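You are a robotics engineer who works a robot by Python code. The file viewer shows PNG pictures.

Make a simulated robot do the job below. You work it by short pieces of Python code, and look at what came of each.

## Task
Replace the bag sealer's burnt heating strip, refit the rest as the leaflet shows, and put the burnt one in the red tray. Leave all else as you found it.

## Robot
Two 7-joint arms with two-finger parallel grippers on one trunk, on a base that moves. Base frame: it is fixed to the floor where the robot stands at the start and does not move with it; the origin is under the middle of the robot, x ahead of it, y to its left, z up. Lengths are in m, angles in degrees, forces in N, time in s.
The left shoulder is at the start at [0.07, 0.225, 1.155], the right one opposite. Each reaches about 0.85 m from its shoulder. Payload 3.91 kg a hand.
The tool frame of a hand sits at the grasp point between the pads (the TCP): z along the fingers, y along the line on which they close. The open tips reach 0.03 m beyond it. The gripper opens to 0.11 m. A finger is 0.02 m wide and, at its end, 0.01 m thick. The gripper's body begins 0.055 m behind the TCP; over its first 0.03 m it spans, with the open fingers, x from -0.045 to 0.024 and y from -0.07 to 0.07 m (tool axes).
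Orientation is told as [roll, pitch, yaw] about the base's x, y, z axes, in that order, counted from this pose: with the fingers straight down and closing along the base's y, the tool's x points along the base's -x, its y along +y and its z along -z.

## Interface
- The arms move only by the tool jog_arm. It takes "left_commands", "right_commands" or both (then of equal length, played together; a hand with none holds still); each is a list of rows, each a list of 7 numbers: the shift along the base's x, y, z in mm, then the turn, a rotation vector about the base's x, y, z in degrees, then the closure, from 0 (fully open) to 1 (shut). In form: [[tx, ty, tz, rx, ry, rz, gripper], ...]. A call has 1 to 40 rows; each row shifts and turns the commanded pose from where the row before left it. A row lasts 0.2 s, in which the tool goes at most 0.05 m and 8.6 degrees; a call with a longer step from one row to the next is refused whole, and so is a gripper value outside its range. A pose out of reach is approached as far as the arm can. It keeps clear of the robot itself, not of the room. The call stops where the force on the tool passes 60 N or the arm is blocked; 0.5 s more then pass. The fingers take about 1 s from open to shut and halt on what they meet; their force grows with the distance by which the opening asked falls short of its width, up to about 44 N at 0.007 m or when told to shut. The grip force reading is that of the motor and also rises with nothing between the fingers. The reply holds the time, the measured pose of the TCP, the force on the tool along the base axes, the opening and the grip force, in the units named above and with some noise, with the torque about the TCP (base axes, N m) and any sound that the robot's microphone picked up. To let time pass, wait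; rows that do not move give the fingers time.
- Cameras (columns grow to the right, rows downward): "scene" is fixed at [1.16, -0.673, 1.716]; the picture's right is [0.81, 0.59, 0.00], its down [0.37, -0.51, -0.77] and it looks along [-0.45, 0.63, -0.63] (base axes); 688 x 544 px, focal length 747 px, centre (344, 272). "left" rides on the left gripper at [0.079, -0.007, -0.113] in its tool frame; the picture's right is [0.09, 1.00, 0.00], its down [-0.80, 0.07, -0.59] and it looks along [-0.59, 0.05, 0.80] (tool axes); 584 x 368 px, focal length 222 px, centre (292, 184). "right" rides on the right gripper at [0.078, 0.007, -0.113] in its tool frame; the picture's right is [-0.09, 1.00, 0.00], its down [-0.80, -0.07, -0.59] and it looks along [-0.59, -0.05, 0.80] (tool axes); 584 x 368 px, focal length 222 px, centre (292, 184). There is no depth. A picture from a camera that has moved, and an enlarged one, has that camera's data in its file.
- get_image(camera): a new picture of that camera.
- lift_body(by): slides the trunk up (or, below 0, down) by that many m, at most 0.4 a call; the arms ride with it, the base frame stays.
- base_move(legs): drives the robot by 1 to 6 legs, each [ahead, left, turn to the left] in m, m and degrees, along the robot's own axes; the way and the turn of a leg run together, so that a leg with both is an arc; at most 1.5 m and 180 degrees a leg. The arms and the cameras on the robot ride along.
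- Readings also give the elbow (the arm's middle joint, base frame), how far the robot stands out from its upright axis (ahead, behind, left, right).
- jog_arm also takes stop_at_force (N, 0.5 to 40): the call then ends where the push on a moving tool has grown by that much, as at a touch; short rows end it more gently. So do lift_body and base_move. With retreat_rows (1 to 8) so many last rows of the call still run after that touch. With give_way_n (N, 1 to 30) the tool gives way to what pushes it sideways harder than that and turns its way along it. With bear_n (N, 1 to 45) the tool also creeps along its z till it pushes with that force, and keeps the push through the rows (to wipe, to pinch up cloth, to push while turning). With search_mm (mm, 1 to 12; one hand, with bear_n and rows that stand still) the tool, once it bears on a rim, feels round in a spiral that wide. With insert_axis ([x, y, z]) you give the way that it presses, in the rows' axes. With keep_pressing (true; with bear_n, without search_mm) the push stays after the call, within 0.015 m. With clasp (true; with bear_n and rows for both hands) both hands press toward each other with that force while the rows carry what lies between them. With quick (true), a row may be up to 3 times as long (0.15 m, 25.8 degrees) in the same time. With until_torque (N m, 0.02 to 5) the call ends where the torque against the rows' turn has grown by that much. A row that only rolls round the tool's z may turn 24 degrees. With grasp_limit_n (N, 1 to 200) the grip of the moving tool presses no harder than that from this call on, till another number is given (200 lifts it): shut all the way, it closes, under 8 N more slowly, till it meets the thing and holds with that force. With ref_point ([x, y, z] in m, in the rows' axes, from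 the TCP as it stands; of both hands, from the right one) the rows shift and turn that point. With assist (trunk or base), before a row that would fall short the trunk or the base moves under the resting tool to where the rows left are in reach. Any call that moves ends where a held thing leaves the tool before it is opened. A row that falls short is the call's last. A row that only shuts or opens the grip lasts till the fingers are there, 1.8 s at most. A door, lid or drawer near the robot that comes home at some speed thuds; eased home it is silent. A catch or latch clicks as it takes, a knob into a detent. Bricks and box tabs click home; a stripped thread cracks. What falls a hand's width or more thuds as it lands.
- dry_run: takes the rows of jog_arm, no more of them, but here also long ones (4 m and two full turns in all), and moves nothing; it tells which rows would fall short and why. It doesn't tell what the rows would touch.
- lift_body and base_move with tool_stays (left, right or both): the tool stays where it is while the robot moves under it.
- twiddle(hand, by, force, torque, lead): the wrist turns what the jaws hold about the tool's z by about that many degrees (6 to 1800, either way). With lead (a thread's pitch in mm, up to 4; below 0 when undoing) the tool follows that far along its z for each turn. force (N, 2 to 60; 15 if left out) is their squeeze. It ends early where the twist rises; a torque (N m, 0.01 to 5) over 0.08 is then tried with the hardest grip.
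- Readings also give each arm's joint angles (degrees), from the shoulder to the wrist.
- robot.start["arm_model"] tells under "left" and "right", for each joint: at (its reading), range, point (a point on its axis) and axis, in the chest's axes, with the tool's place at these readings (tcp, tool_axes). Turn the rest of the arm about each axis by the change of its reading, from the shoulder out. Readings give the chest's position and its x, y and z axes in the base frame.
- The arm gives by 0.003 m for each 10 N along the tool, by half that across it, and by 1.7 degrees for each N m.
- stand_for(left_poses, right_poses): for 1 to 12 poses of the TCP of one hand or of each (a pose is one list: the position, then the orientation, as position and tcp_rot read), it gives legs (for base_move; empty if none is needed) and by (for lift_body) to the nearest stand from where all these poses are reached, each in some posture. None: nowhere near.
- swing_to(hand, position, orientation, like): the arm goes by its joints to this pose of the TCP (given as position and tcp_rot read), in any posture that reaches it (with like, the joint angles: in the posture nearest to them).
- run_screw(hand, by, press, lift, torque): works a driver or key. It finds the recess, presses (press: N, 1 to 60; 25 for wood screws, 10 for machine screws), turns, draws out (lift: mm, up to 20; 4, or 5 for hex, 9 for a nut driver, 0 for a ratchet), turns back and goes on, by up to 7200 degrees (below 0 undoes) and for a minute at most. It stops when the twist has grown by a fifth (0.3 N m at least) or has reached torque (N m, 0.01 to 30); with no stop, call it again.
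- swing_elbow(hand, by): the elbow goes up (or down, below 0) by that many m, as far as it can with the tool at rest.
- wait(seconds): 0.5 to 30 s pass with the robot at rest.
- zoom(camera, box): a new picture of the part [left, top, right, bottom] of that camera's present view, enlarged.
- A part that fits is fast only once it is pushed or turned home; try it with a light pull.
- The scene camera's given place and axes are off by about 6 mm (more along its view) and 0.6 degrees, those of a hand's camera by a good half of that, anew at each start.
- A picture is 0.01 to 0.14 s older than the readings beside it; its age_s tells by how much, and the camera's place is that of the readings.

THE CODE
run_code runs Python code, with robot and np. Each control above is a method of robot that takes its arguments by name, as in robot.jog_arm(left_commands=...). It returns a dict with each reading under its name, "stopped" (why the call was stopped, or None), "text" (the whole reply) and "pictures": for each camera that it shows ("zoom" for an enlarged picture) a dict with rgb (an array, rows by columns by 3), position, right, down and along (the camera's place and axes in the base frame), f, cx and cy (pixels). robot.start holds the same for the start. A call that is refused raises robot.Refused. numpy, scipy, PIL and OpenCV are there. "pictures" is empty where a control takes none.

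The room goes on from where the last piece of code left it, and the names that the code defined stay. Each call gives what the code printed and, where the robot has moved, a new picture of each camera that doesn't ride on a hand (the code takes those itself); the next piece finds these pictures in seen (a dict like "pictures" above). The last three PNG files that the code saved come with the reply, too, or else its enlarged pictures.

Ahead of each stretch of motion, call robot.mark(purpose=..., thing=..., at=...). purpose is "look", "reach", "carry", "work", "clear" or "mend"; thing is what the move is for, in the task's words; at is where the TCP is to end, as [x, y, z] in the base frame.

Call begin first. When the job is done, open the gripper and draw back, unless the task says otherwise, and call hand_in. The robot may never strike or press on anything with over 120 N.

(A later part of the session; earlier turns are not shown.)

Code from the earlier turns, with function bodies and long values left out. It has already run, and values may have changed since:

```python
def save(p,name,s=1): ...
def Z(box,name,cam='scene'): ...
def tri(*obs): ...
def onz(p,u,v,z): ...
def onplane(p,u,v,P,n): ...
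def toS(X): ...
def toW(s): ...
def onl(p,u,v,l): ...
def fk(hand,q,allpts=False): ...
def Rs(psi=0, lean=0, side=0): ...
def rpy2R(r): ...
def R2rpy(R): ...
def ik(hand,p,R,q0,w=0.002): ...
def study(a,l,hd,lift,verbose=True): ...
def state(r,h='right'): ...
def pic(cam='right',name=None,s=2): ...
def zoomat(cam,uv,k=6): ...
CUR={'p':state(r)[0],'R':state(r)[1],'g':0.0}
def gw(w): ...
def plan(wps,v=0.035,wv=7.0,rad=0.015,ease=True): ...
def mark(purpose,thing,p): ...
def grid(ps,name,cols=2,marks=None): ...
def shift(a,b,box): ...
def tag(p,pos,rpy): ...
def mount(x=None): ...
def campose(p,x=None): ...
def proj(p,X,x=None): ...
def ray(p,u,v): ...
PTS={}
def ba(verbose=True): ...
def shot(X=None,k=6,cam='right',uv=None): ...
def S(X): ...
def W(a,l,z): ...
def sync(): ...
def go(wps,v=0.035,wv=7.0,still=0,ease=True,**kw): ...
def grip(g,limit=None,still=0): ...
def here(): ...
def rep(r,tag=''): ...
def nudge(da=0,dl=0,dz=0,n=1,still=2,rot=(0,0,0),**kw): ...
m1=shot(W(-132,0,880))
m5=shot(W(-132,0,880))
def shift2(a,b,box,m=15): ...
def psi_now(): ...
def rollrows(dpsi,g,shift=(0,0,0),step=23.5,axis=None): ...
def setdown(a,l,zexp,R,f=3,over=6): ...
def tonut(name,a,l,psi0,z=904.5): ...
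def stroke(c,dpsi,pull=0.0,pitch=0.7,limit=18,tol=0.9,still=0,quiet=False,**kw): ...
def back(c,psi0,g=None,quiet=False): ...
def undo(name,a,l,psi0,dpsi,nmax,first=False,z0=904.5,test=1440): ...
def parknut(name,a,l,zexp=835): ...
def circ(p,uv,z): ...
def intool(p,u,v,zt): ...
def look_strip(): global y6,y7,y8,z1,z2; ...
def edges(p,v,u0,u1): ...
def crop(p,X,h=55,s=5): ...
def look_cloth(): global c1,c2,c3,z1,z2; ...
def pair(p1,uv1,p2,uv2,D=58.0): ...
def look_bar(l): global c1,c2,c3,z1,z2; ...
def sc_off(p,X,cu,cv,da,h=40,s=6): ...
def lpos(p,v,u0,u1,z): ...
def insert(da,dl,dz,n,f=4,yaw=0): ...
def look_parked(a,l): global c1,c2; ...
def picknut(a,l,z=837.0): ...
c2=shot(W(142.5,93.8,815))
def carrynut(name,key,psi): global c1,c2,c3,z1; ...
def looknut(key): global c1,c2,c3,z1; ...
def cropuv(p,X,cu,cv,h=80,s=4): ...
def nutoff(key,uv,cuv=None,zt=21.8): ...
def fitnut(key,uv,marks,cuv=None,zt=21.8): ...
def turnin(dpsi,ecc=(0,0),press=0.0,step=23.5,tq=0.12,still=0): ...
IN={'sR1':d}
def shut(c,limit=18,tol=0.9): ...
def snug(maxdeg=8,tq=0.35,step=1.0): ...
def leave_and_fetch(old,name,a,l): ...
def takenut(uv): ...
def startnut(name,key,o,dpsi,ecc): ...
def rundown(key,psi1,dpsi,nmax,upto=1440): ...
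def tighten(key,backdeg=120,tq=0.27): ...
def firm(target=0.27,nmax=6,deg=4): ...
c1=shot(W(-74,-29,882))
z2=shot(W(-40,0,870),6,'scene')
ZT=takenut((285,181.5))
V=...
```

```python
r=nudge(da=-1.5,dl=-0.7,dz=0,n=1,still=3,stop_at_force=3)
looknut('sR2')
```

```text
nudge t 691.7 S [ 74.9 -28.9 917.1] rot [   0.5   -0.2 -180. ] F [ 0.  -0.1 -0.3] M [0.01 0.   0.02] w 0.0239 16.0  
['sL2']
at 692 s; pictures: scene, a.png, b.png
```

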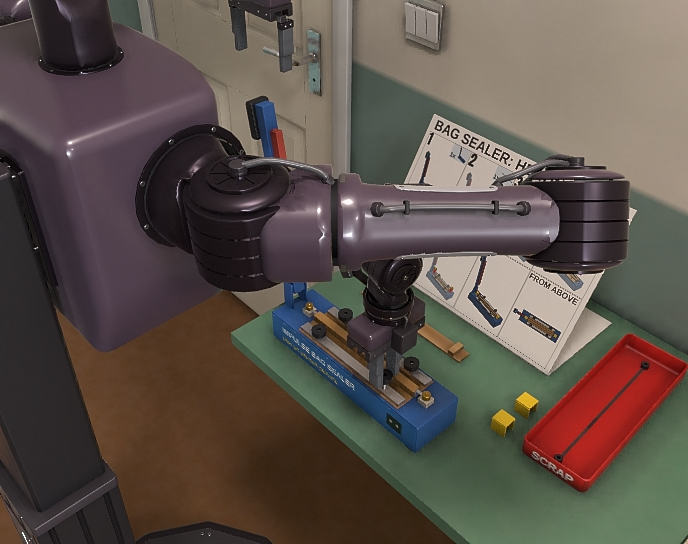

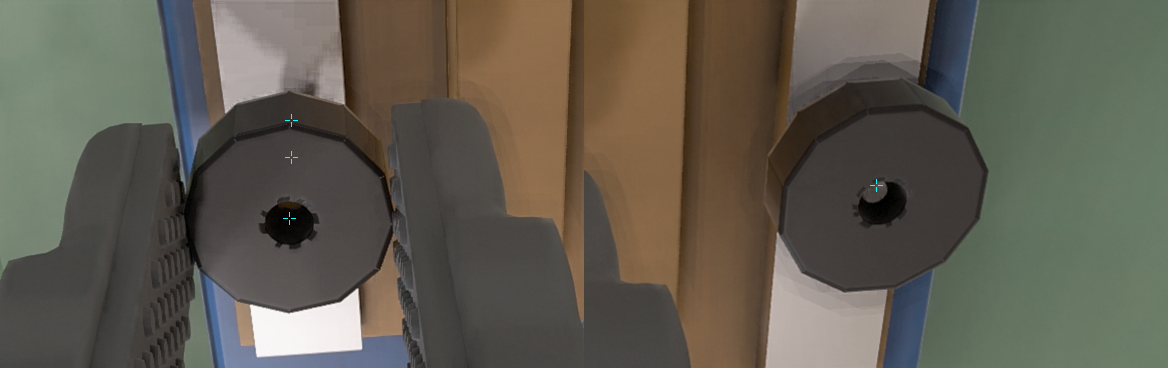

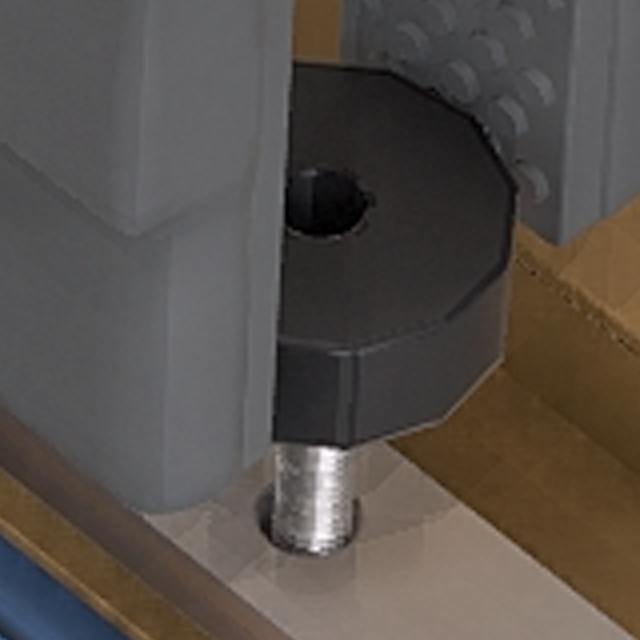

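```python
o=fitnut('sR2',(289,222),[(c2[0],'NL2',882.5-584,202),(c2[0],'sL2',875-584,191)],(320,201),ZT)
if np.linalg.norm(o[:2])<1.2:
    o[2]-=1.0
    print(startnut('front outer','sR2',o,258,(-1.4,-0.1)))
c1=shot(W(76,-29,884));grid([c1],'a.png',1)
```

```text
offset [-0.7  -0.07 16.99] pose err [-0.9  0.1  1.1] [-0.14  0.06  0.04] in tool [-1.2 -0.1 23.1] cost 3.9
insert t 694.2 S [ 76.6 -28.4 908.3] rot [   0.5    0.2 -180. ] F [-0.2  1.8 -2. ] M [ 0.05 -0.01 -0.01] w 0.0237 16.9 stopped in row 10 (right hand): the force on the tool changed by as much as was asked; the commanded pose now  
went 8.800000000000068 expected 9.470000000000027
turn t 697.8 S [ 77.  -29.7 906.5] rot [  0.2   0.3 -77.9] F [-2.5  2.7  0.5] M [-0.03  0.   -0.01] w 0.0227 17.2  
nudge t 698.5 S [ 77.  -29.7 906.5] rot [  0.2   0.3 -78.1] F [-2.5  4.3 -7.4] M [0.03 0.05 0.01] w 0.0227 16.7  
pull [-2.05, 3.62, -7.72] 0.0
True
at 699 s; pictures: scene, a.png
```

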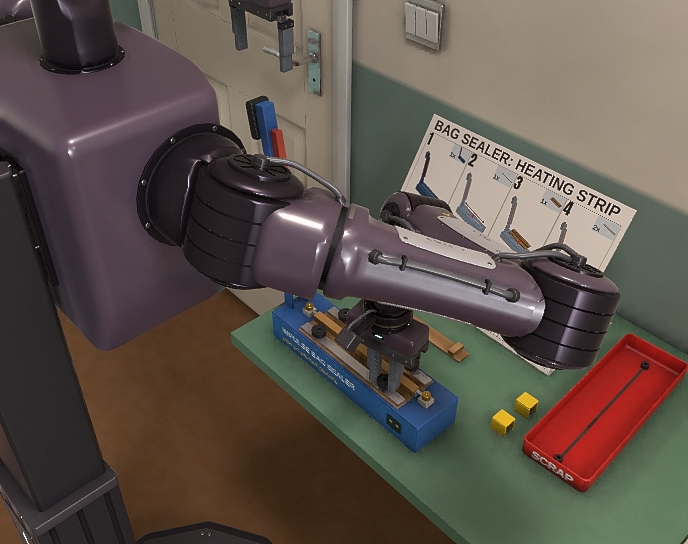

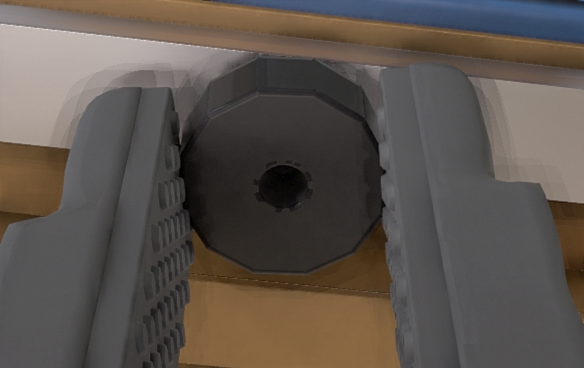

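```python
s=rundown('sR2',222,300,5);print(s,IN)
if s in('near','torque'):
    r=tighten('sR2',120,0.33)
    r=firm(0.26,5)
c1=shot(W(76,-29,882));z1=shot(W(76,0,878),6,'scene');grid([c1],'a.png',1);grid([z1],'b.png',1,marks=[PTS['NL2'],PTS['NR2'],PTS['post2']])
```

```text
turn t 707.8 S [ 77.7 -30.  907.1] rot [  0.1   0.3 -78. ] F [-0.5  2.2  0.2] M [0.03 0.07 0.05] w 0.0238 15.7  
turn t 716.5 S [ 76.1 -28.6 906.2] rot [ -0.    0.2 -77.7] F [ 0.9  0.6 -1.1] M [0.02 0.05 0.03] w 0.0235 16.7  
turn t 725.0 S [ 76.  -28.7 905.2] rot [  0.    0.  -78.5] F [ 1.6 -1.5  0.1] M [-0.08  0.05  0.04] w 0.0227 15.4  
turn t 734.8 S [ 76.4 -29.1 904.5] rot [  0.1   0.2 -77.9] F [ 2.7 -1.2  0.6] M [-0.09 -0.16  0.09] w 0.024 21.0  
near {'sR1': np.float64(1503.0), 'sL2': np.float64(1498.8), 'sL1': np.float64(1466.2000000000003), 'sR2': np.float64(1458.9)}
grip t 738.1 S [ 76.9 -28.2 904.7] rot [-0.2  0.3 42.1] F [ 0.1  0.1 -0.1] M [0.04 0.04 0.02] w 0.0233 43.8  
snug t 744.1 S [ 76.3 -27.6 904.1] rot [-0.2 -0.1 -5.6] F [0.8 1.1 0.3] M [ 0.01 -0.02 -0.22] w 0.0219 44.0 stopped in row 17 (right hand): the torque grew by the amount asked; the commanded pose is now the measured on 
snug by 47.7 total 1507
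firm t 744.9 S [ 76.2 -27.7 904.1] rot [-0.2 -0.2 -8.4] F [ 2.4 -1.8 -0.3] M [ 0.1  -0.01  0.33] w 0.0219 44.2
at 745 s; pictures: scene, a.png, b.png
```

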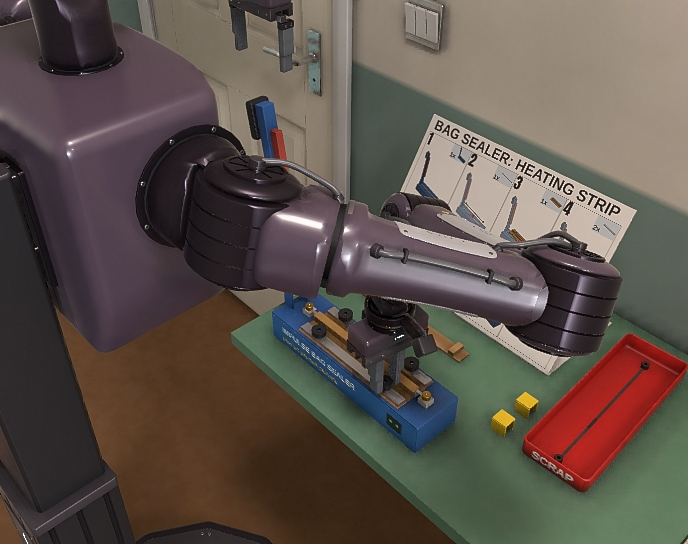

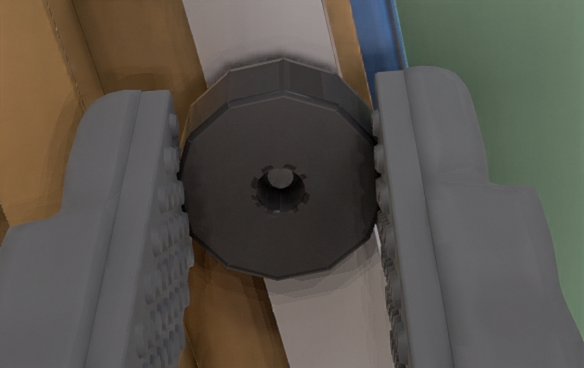

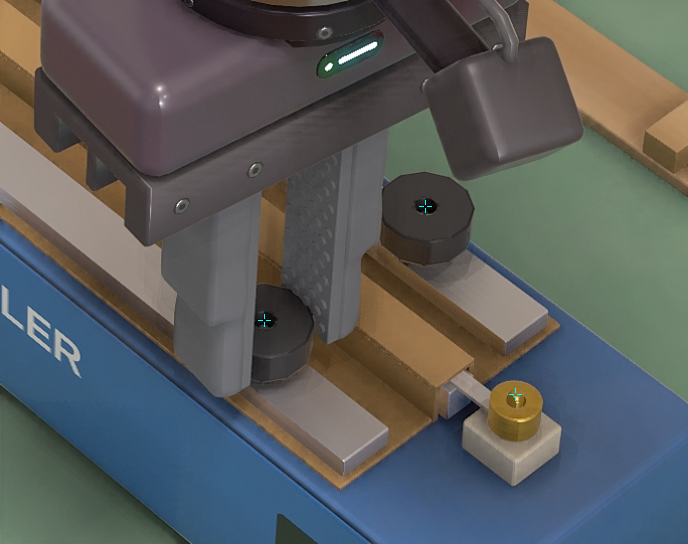

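```python
mark('clear','front outer nut',W(76,-28,925))
r=grip(gw(.034))
mark('reach','hinge-side cap',W(229.5,90,839))
r=go([(W(76.2,-28,922),Rs(-8),None),(W(95,-12,937),Rs(-6,4),None),(W(190,62,932),Rs(0,19),gw(.036)),(W(226,88,900),Rs(0,25),None),(W(230,90,872),None,None)],v=[.012,.03,.04,.03,.018],still=2)
c1=shot(W(217,90,826));c2=shot(W(220,145,826));z1=shot(W(217,110,812),6,'scene');grid([c1,c2],'a.png',2,marks=[W(217,90,825.8),W(219.5,145.5,825.8)]);grid([z1],'b.png',1)
```

```text
grip t 745.9 S [ 76.1 -27.5 904.2] rot [-0.3 -0.1 -8.9] F [ 0.8 -0.9 -0.1] M [-0.01  0.02  0.01] w 0.0343 0.0  
 t 748.6 S [230.5  88.4 871.5] rot [ 0.1 25.  -0.1] F [ 1.3  0.4 -0.3] M [ 0.02 -0.02  0.  ] w 0.0363 0.0
at 749 s; pictures: scene, a.png, b.png
```

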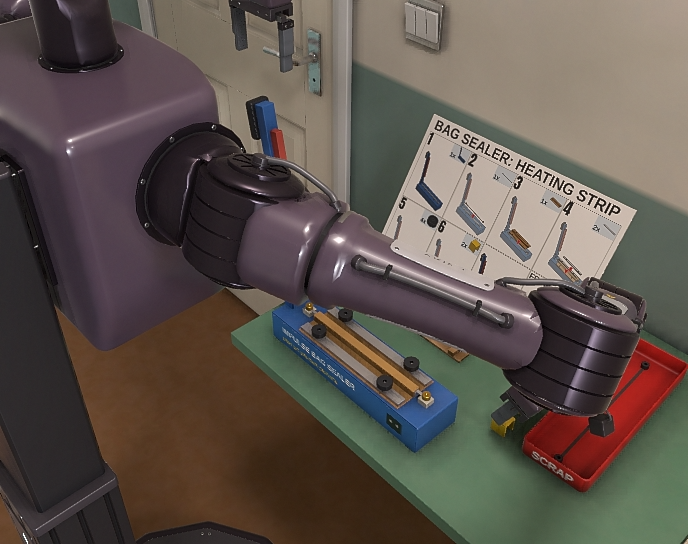

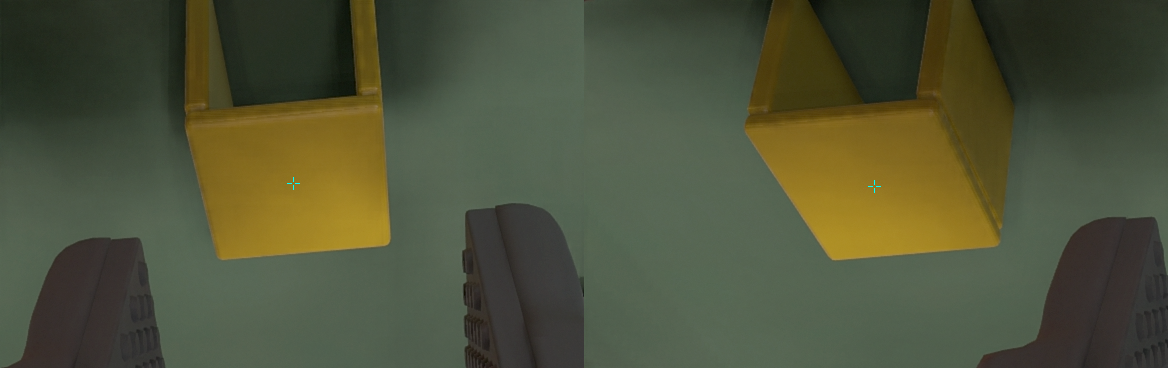

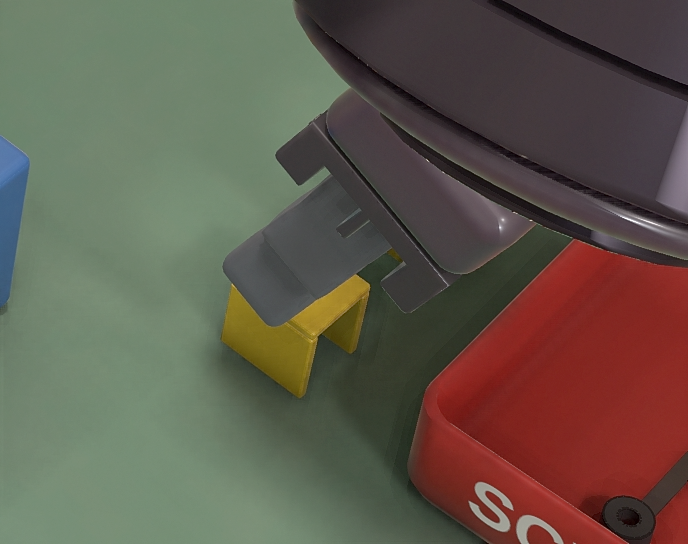

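```python
C=np.array([S(onz(c1,u,v,.8258)) for u,v in [(187,124),(383,108),(218,260),(390,245)]]);print(C,C.mean(0))
C2=np.array([S(onz(c2,u-584,v,.8258)) for u,v in [(745,126),(934,110),(833,260),(1000,245)]]);print(C2,C2.mean(0))
a,l,_=C.mean(0)
r=go([(W(a+12.5,l,839.3),Rs(0,25),None)],v=.008,stop_at_force=4)
r=grip(1,25);c3=shot(W(a,l,820));zg=here()[2]
mark('carry','hinge-side cap',W(-119,0,899))
a0,l0,z0=here()
r=go([(W(a0,l0,875),Rs(0,25),None),(W(200,82,930),None,None),(W(130,62,945),None,None),(W(-85,5,945),None,None),(W(-115,0,938),None,None),(W(-119,0,925),None,None)],v=[.02,.03,.04,.042,.02,.008],still=3)
def lookcap(a,k):
    global c1,c2,z1
    a0,l0,z0=here()
    c1=shot(W(a,0,880));c2=shot(W(a,0,z0-14));z1=shot(W(a,0,882),6,'scene')
    ns=[shot(PTS[n+k]) for n in('NL','NR')] if k=='1' else []
    globals()['ns']=ns
    grid([c1,c2]+ns,'a.png',2,marks=[PTS['post'+k],PTS['NL'+k],PTS['NR'+k]]);grid([crop(z1,W(a,0,882),110,3)],'b.png',1)
lookcap(-131.5,'1')
```

```text
[[228.84 101.7  825.8 ]
 [228.61  78.14 825.8 ]
 [203.13 101.78 825.8 ]
 [203.27  78.14 825.8 ]] [215.9625  89.94   825.8   ]
[[231.69 156.59 825.8 ]
 [231.54 133.53 825.8 ]
 [205.86 156.72 825.8 ]
 [206.06 133.38 825.8 ]] [218.7875 145.055  825.8   ]
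 t 750.4 S [228.1  90.1 839.1] rot [ 0.1 25.  -0.2] F [-0.3 -0.8  0. ] M [ 0.   -0.01  0.02] w 0.0363 0.0  
grip t 751.8 S [228.1  90.3 838.7] rot [-0.3 25.2 -0.1] F [ 0.2 -0.4  0.6] M [0.03 0.02 0.  ] w 0.0235 21.6  
 t 755.6 S [-118.8   -0.   925.2] rot [ 0.2 25.  -0.1] F [ 0.1 -0.1 -0.2] M [-0.03  0.01 -0.04] w 0.0234 25.6
at 756 s; pictures: scene, a.png, b.png
```

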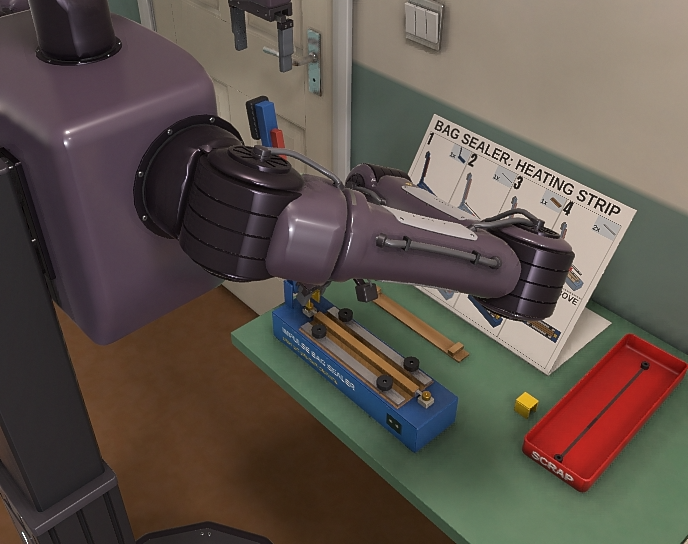

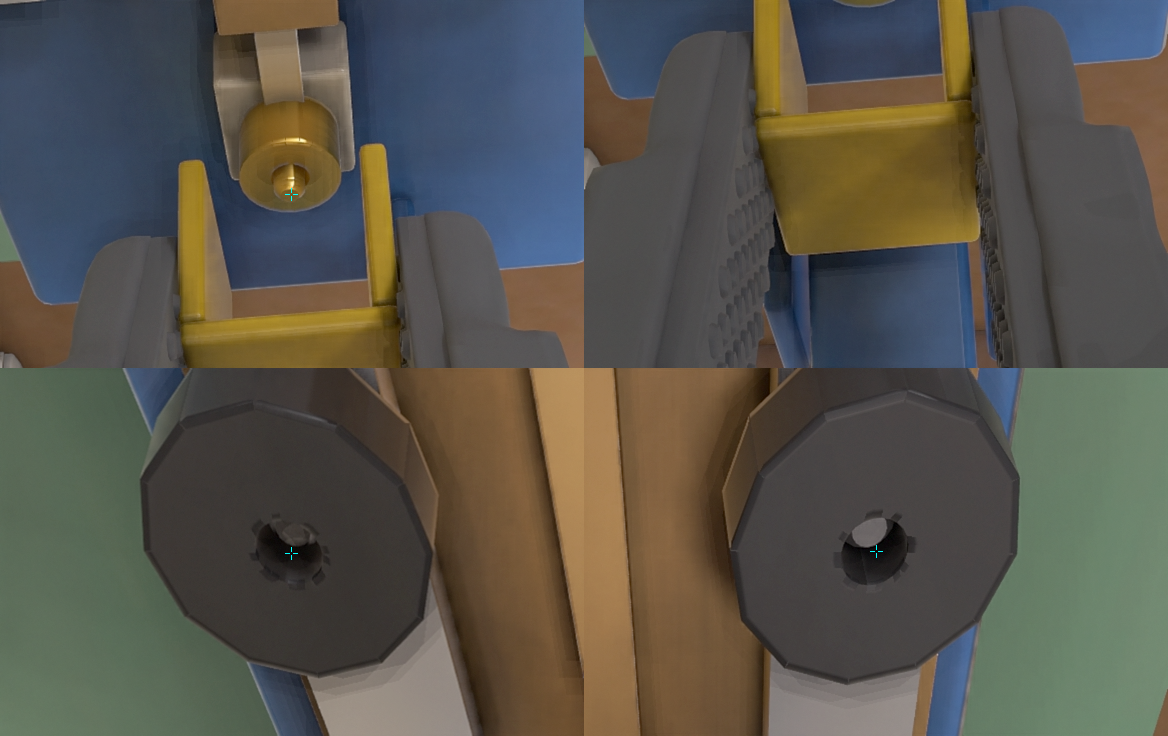

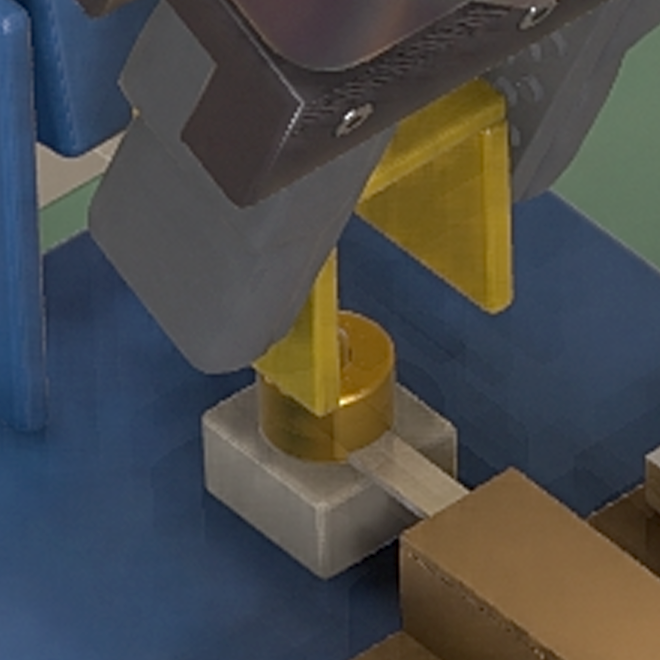

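```python
zc=here()[2]-12.9
C=np.array([S(onz(c2,u-584,v,zc/1000)) for u,v in [(755,128),(975,112),(787,255),(980,240)]]);print(C,C.mean(0))
C0=np.array([S(onz(m5,u,v,.8858)) for u,v in [(176,163),(402,146),(212,290),(407,273)]]);print(C0,C0.mean(0))
C0=np.array([S(onz(m1,u,v,.8858)) for u,v in [(205,158),(369,146),(225,264),(372,252)]]);print(C0.mean(0))
print(S(onz(c1,291,192,PTS['post1'][2])),S(PTS['post1']),S(onz(ns[0],289,553-368,.8817)),S(onz(ns[1],874-584,552-368,.8817)))
print('feet',S(onz(c1,191,161,(zc-25.3)/1000)),S(onz(c1,373,145,(zc-25.3)/1000)))
X=W(-131.5,0,882);print('scene feet',[S(onz(z1,*cropuv(z1,X,u,v,110,3),(zc-25.3)/1000)) for u,v in [(326,416),(498,313)]])
```

```text
[[-117.27   11.7   912.3 ]
 [-117.54  -11.61  912.3 ]
 [-143.91   12.11  912.3 ]
 [-143.77  -11.77  912.3 ]] [-130.6225    0.1075  912.3   ]
[[-119.31   11.45  885.8 ]
 [-119.59  -12.38  885.8 ]
 [-145.78   11.54  885.8 ]
 [-145.34  -12.41  885.8 ]] [-132.505   -0.45   885.8  ]
[-131.8       0.2175  885.8   ]
[-131.03    0.09  881.76] [-131.44    0.07  881.76] [-73.91  29.33 881.7 ] [-74.06 -28.75 881.7 ]
feet [-118.59   10.75  887.  ] [-118.55  -10.31  887.  ]
scene feet [array([-118.38,  -11.43,  887.  ]), array([-118.45,    9.6 ,  887.  ])]
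at 756 s; pictures: none, as the robot has not moved
```

```python
mark('work','hinge-side cap',W(-119.3,0,899))
r=insert(-0.6,-0.1,-29,16,f=5)
lookcap(-131.5,'1')
```

```text
insert t 759.8 S [-120.5   -0.4  899.4] rot [ 0.1 24.9 -0. ] F [-0.7  0.3 -1.6] M [-0.12  0.02 -0.01] w 0.0234 25.8 stopped in row 18 (right hand): the force on the tool changed by as much as was asked; the commanded pose now  ['heard: snap']
at 760 s; pictures: scene, a.png, b.png
```

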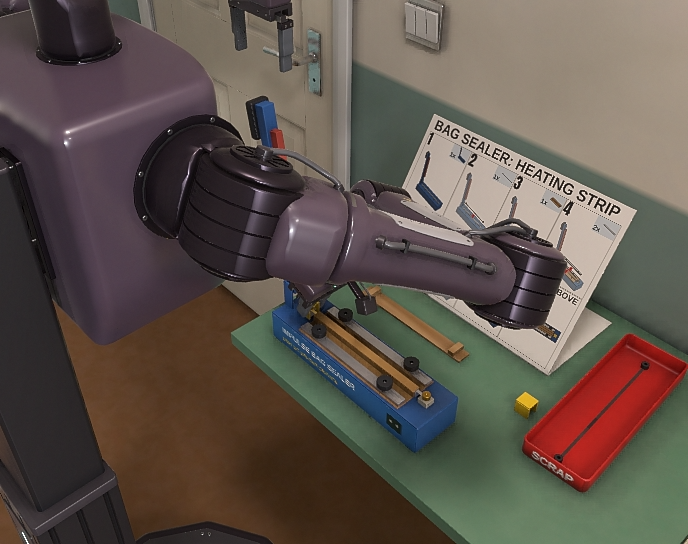

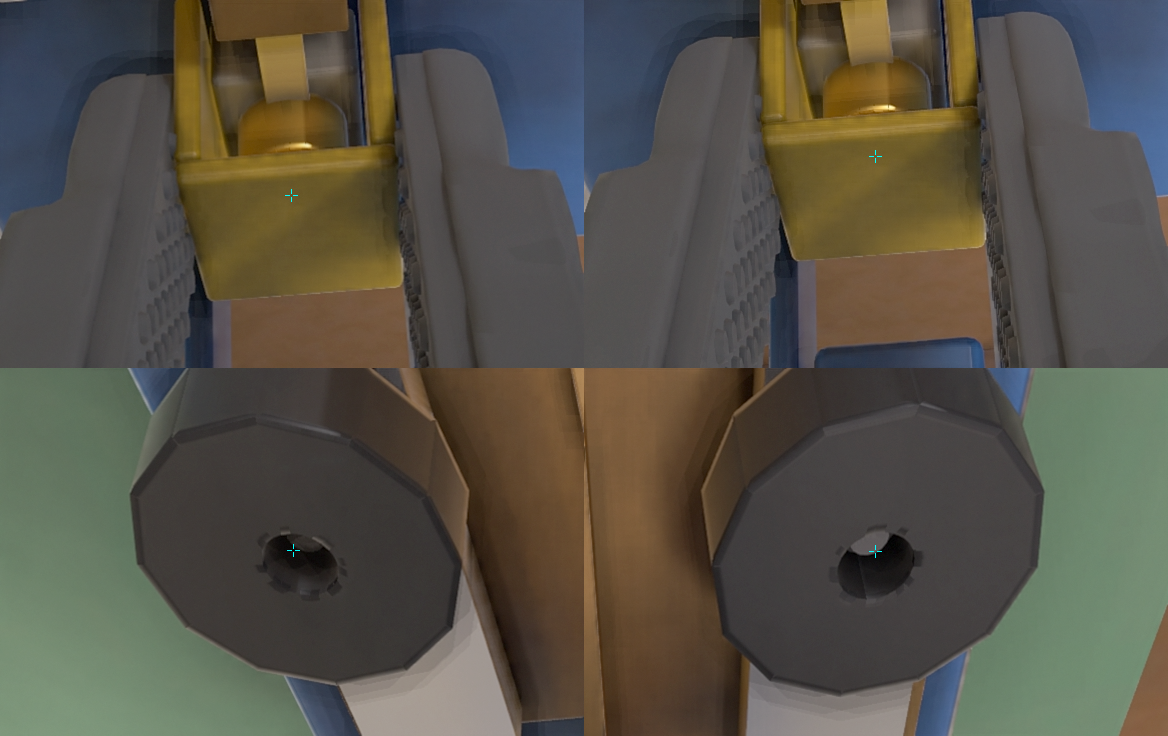

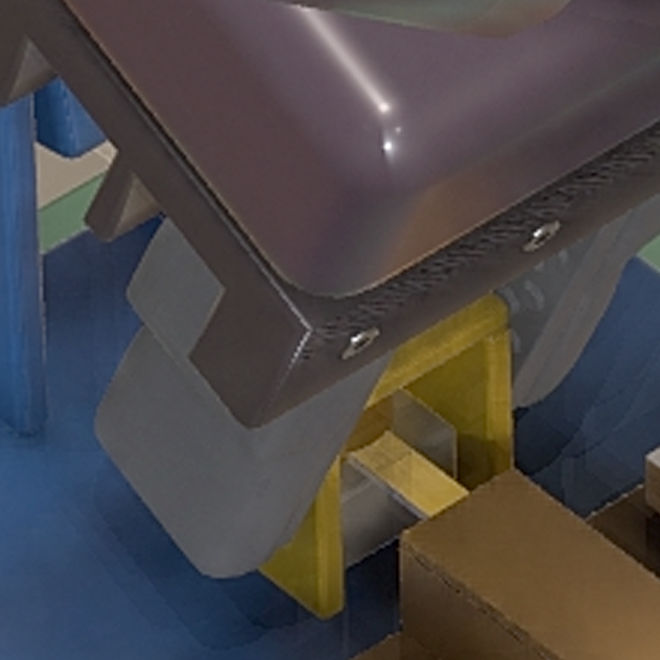

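```python
zb=here()[2]
r=nudge(dz=1.0,still=3);print(r['right_mean force'],here()[2]-zb)
```

```text
nudge t 760.6 S [-120.5   -0.4  899.4] rot [ 0.2 24.9 -0. ] F [-0.8  1.9 -4.8] M [-0.07  0.05  0.02] w 0.0234 25.6  
[-1.15, 1.36, -4.36] 0.0
at 761 s; pictures: scene
```

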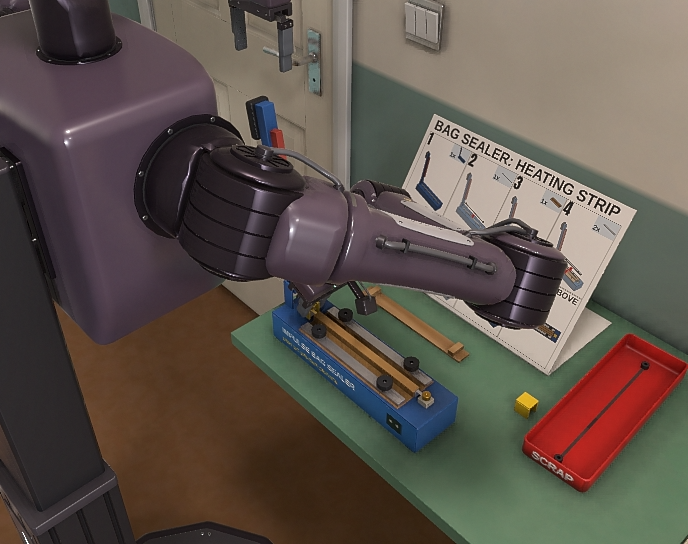

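```python
mark('clear','hinge-side cap',W(-115,0,930))
r=robot.jog_arm(right_commands=[[0,0,-2,0,0,0,1],[0,0,0,0,0,0,1],[0,0,0,0,0,0,gw(.036)]]);CUR['g']=gw(.036);rep(r)
mark('reach','outer cap',W(219,145,839))
r=go([(W(-117,0,925),Rs(0,25),None),(W(-85,5,948),Rs(0,24),None),(W(120,100,940),Rs(0,6),None),(W(210,141,905),Rs(),None),(W(219,145,885),None,None),(W(219,145,866),None,None)],v=[.01,.025,.042,.04,.02,.012],still=2)
c1=shot(W(219,145,826));z1=shot(W(-110,0,878),6,'scene');grid([c1],'a.png',1,marks=[W(219,145,825.8)]);grid([z1],'b.png',1,marks=[PTS[k] for k in('c1a','c1b','c1c','c1d')])
```

```text
t 761.7 S [-118.1   -1.5  897.9] rot [ 0.1 24.8 -0. ] F [-0.4 -0.2 -1.1] M [0. 0. 0.] w 0.036 0.1  
 t 765.8 S [219.  146.2 866.9] rot [-0.2  0.1  0. ] F [-0.1 -0.  -0.7] M [ 0.   -0.02 -0.03] w 0.036 0.0
at 766 s; pictures: scene, a.png, b.png
```

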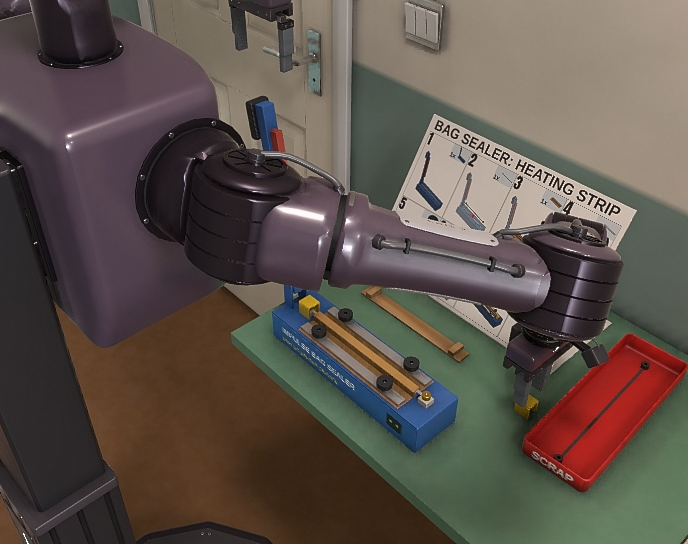

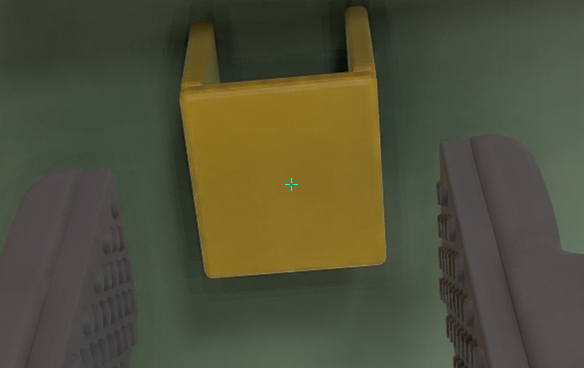

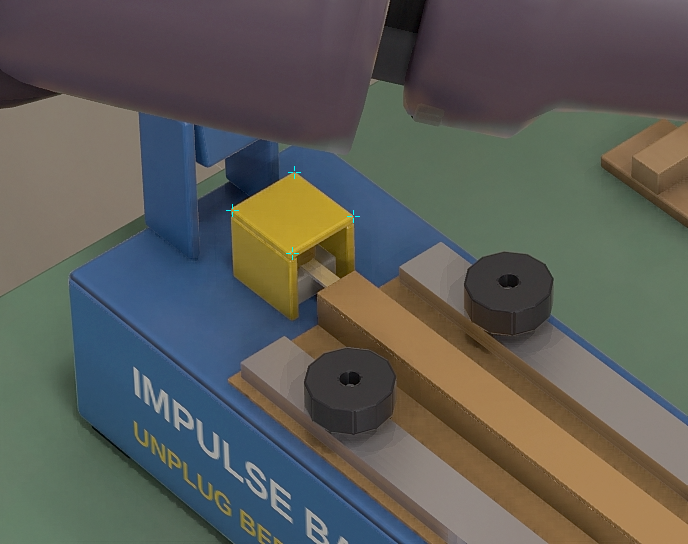

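```python
C=np.array([S(onz(c1,u,v,.8258)) for u,v in [(180,97),(377,80),(205,277),(386,264)]]);print(C,C.mean(0))
a,l,_=C.mean(0)
r=go([(W(a,l,839.3),Rs(),None)],v=.008,stop_at_force=4)
r=grip(1,25);zg=here()[2]
mark('carry','outer cap',W(134.3,0,899))
a0,l0,z0=here()
r=go([(W(a0,l0,870),Rs(),None),(W(205,125,922),None,None),(W(150,25,938),None,None),(W(135,2,934),None,None),(W(134.3,0,925),None,None)],v=[.02,.03,.035,.02,.007],still=3)
lookcap(134.3,'2');c3=shot(W(134.3,0,897));grid([c1,c2,c3],'a.png',2,marks=[PTS['post2']])
```

```text
[[231.77 157.45 825.8 ]
 [231.73 133.57 825.8 ]
 [206.74 157.6  825.8 ]
 [206.48 133.65 825.8 ]] [219.18   145.5675 825.8   ]
 t 767.6 S [218.9 146.3 839.3] rot [ 0.1 -0.2  0.1] F [ 0.7 -0.6 -0.2] M [-0.01 -0.   -0.03] w 0.036 0.1  
grip t 769.1 S [219.4 144.6 839. ] rot [0.2 0.1 0.1] F [0.3 0.7 0. ] M [0.   0.04 0.01] w 0.0235 26.0  
 t 772.0 S [134.7   0.  925.8] rot [ 0.  -0.4  0. ] F [-0.3 -1.   0.3] M [ 0.03 -0.    0.  ] w 0.0232 26.4
at 772 s; pictures: scene, b.png, a.png
```

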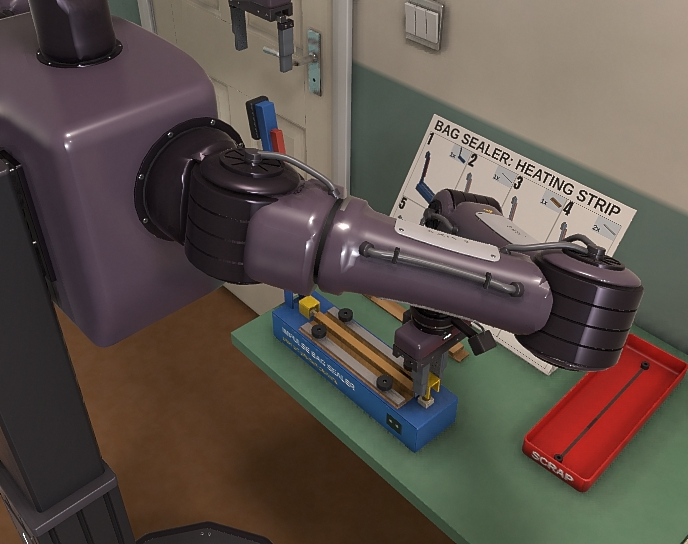

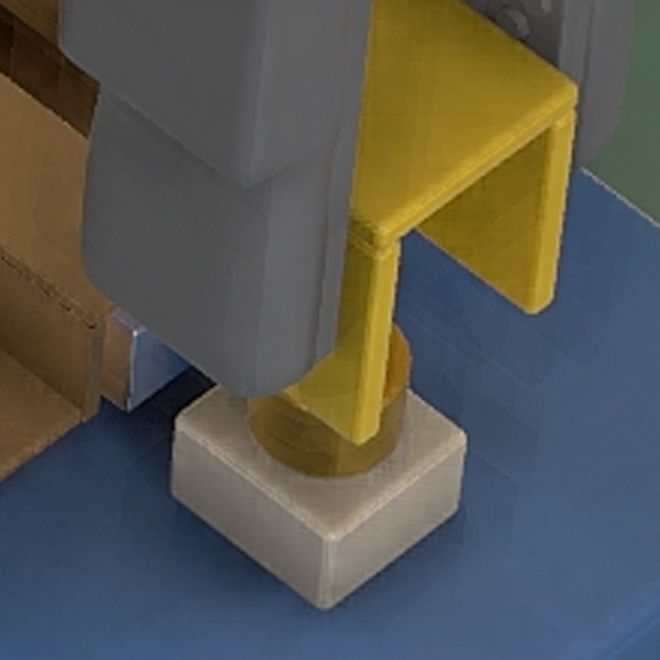

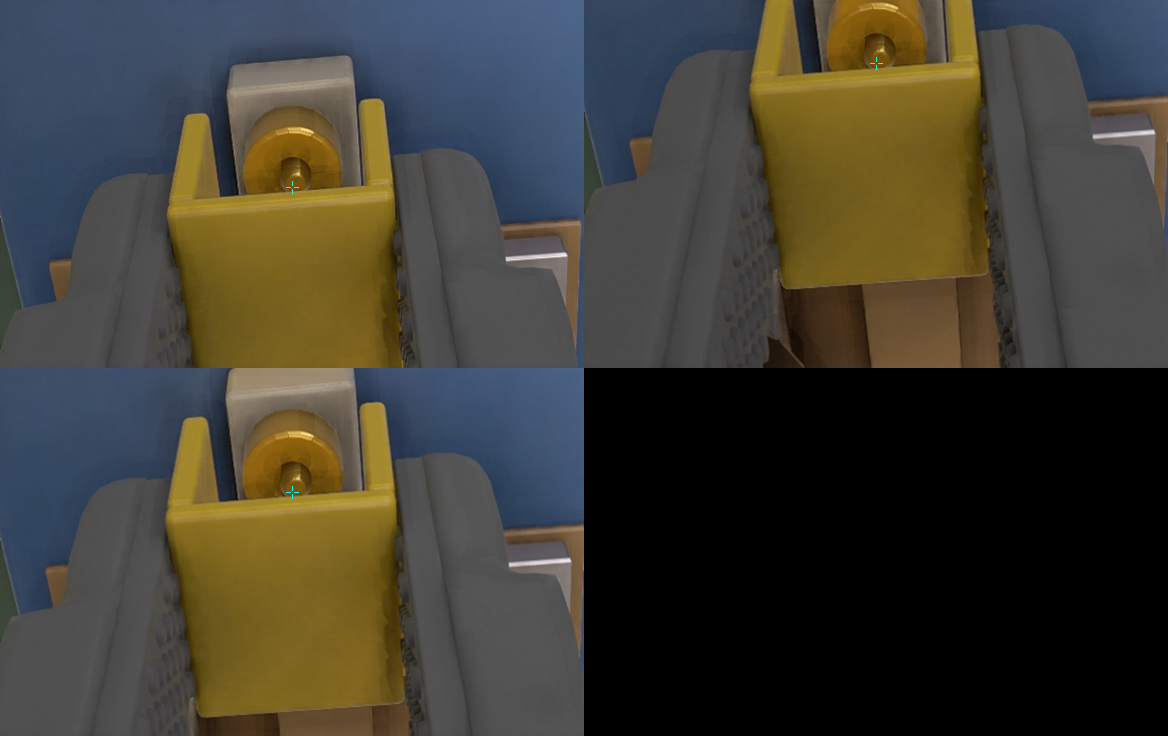

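```python
zc=here()[2]-(zg-825.8)
C=np.array([S(onz(c2,u-584,v,zc/1000)) for u,v in [(751,91),(979,74),(783,288),(988,273)]]);P=S(onz(c1,296,183,PTS['post2'][2]));o=C.mean(0)-P;print(C,P,o)
mark('work','outer cap',W(134.3,0,899))
if np.linalg.norm(o[:2])<1.6:
    r=insert(-o[0]*.8,-o[1]*.8,-30,17,f=5)
    if 'snap' in r['text']:
        zb=here()[2];r=nudge(dz=1.0 if r['right_force'][2]<-0.8 else 1.6,still=3);print(r['right_mean force'],here()[2]-zb)
lookcap(134.3,'2')
```

```text
[[147.2   11.9  912.6 ]
 [147.   -11.66 912.6 ]
 [122.37  11.9  912.6 ]
 [122.32 -11.52 912.6 ]] [134.8   -0.38 880.86] [-0.0775  0.535  31.74  ]
insert t 776.1 S [133.6   0.7 899. ] rot [ 0.1 -0.3  0. ] F [ 0.4  1.9 -2.7] M [ 0.1   0.07 -0.03] w 0.0232 25.8 stopped in row 18 (right hand): the force on the tool changed by as much as was asked; the commanded pose now  ['heard: snap']
nudge t 776.9 S [133.5   0.8 899. ] rot [-0.  -0.4 -0.1] F [ 1.  -0.6 -4.6] M [ 0.07 -0.01 -0.04] w 0.0235 25.7  
[0.82, -0.28, -3.83] 0.0
at 777 s; pictures: scene, a.png, b.png
```

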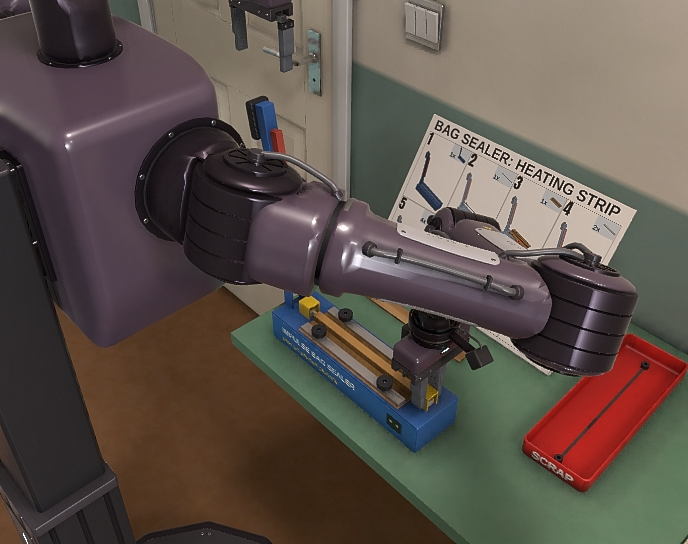

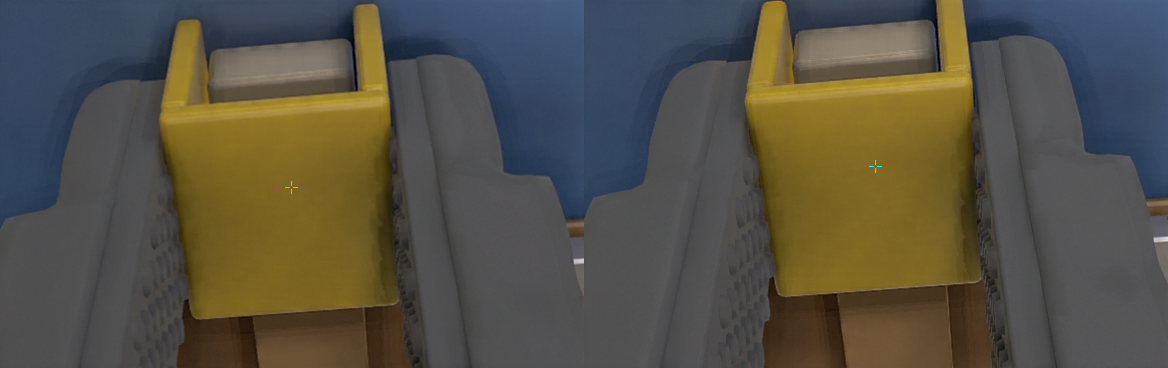

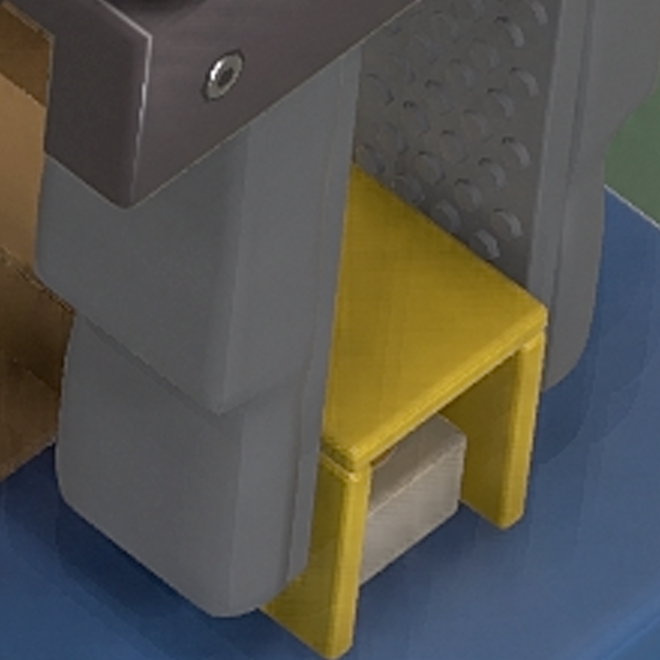

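```python
mark('clear','outer cap',W(150,20,1120))
r=robot.jog_arm(right_commands=[[0,0,-2,0,0,0,1],[0,0,0,0,0,0,1],[0,0,0,0,0,0,gw(.038)]]);CUR['g']=gw(.038);rep(r)
wp=[(W(134,0,935),Rs(),None),(W(140,8,1020),None,gw(.08)),(W(150,20,1120),None,0.0)]
sync();print(robot.dry_run(right_commands=plan(wp)[0])['text'])
r=go(wp,v=[.012,.035,.035],still=2)
f1_=shot(W(0,0,870),3.2,'scene');f2_=shot(W(110,0,875),6,'scene');f3_=shot(W(-110,0,875),6,'scene')
grid([f1_],'a.png',1);grid([f2_,f3_],'b.png',2,marks=[PTS[k] for k in('c1a','c1b','c1c','c1d','c2a','c2b','c2c','c2d','NL1','NL2','NR1','NR2')]);save(shot(k=1),'c.png',2)
```

```text
t 778.0 S [133.3  -1.1 899.5] rot [ 0.1 -0.3 -0.1] F [-0.3  0.5 -0.5] M [-0.02 -0.04 -0.01] w 0.0383 0.1  
every row is in reach
 t 780.6 S [ 151.1   20.4 1120.6] rot [ 0.2  0.3 -0.1] F [ 0.4 -0.3 -0.6] M [ 0.    0.03 -0.04] w 0.1099 0.1
at 781 s; pictures: scene, a.png, b.png, c.png
```

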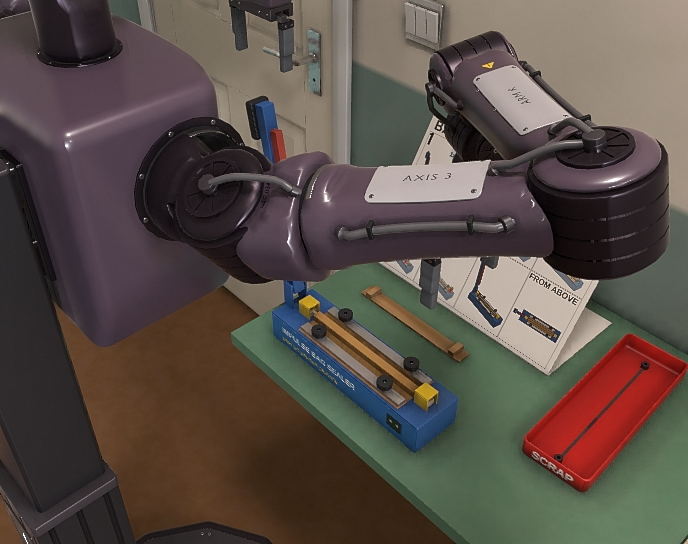

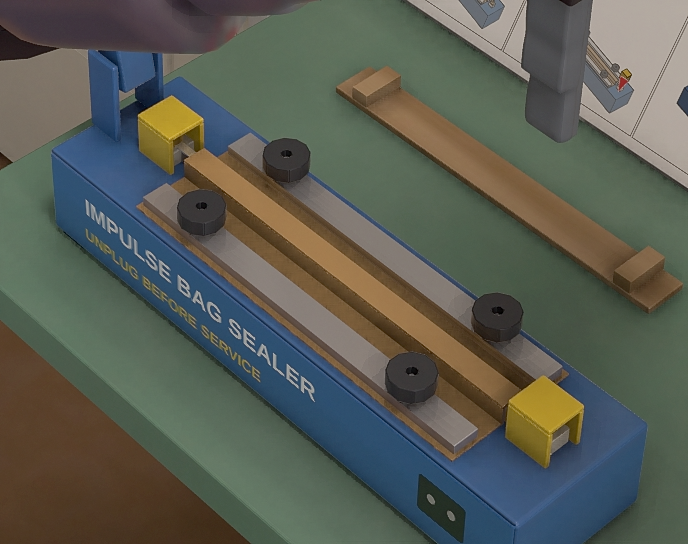

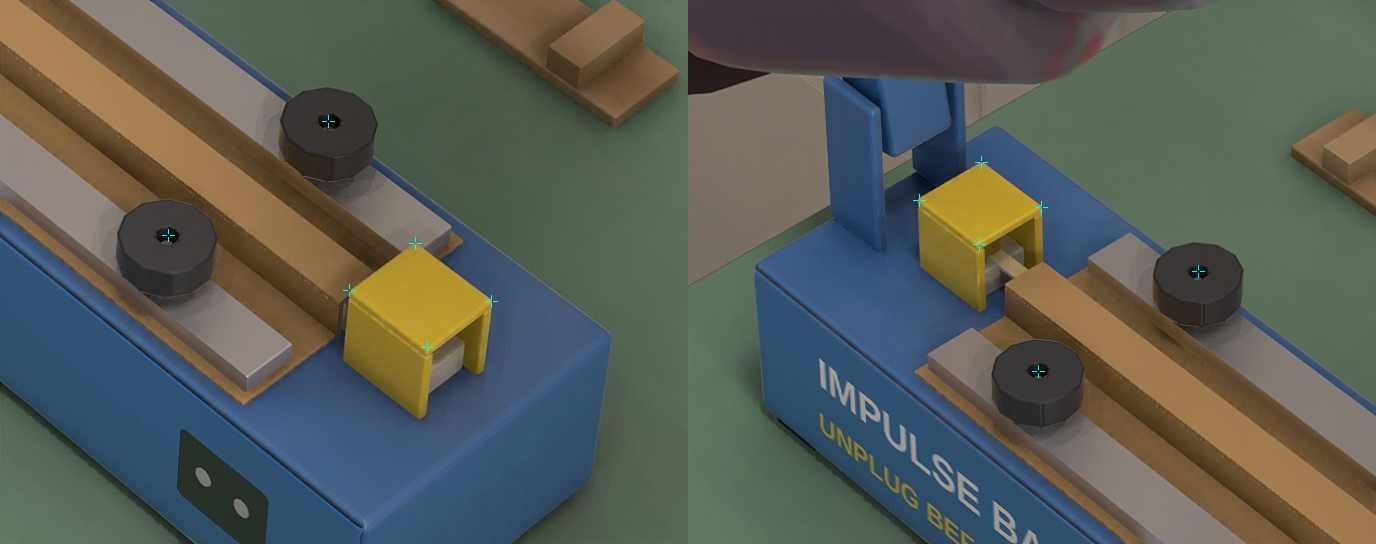

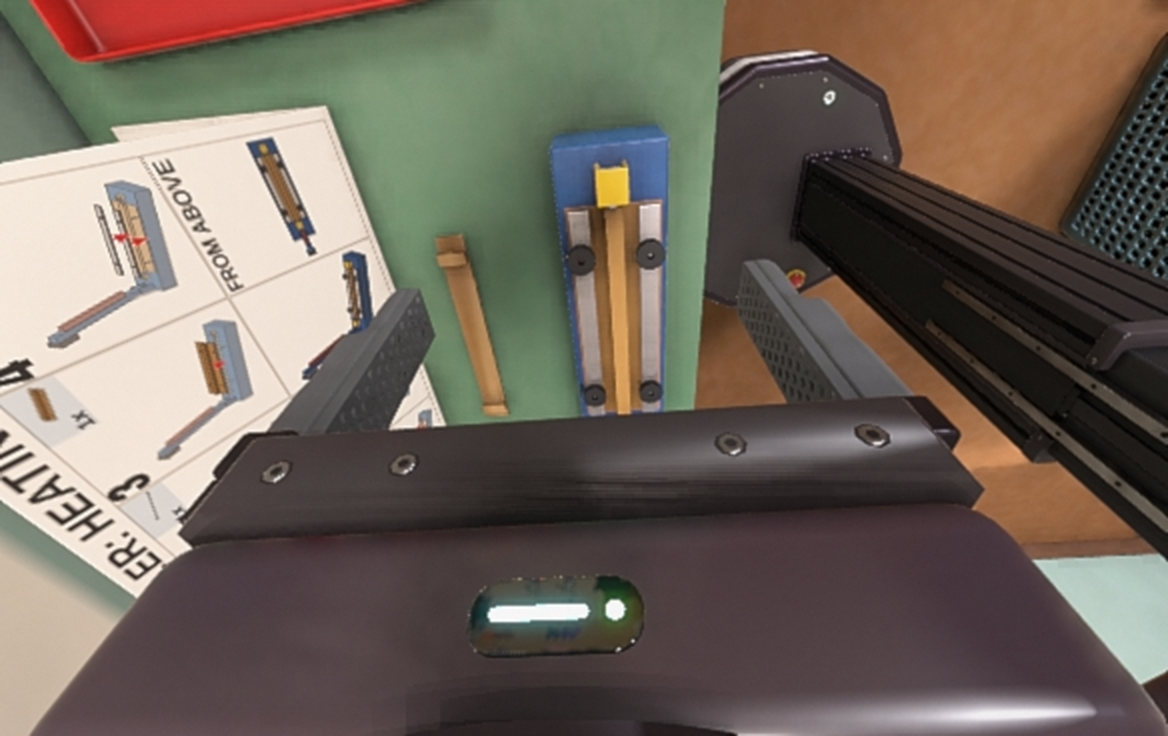

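Request:
hand_in()

```text
Handed in.
```

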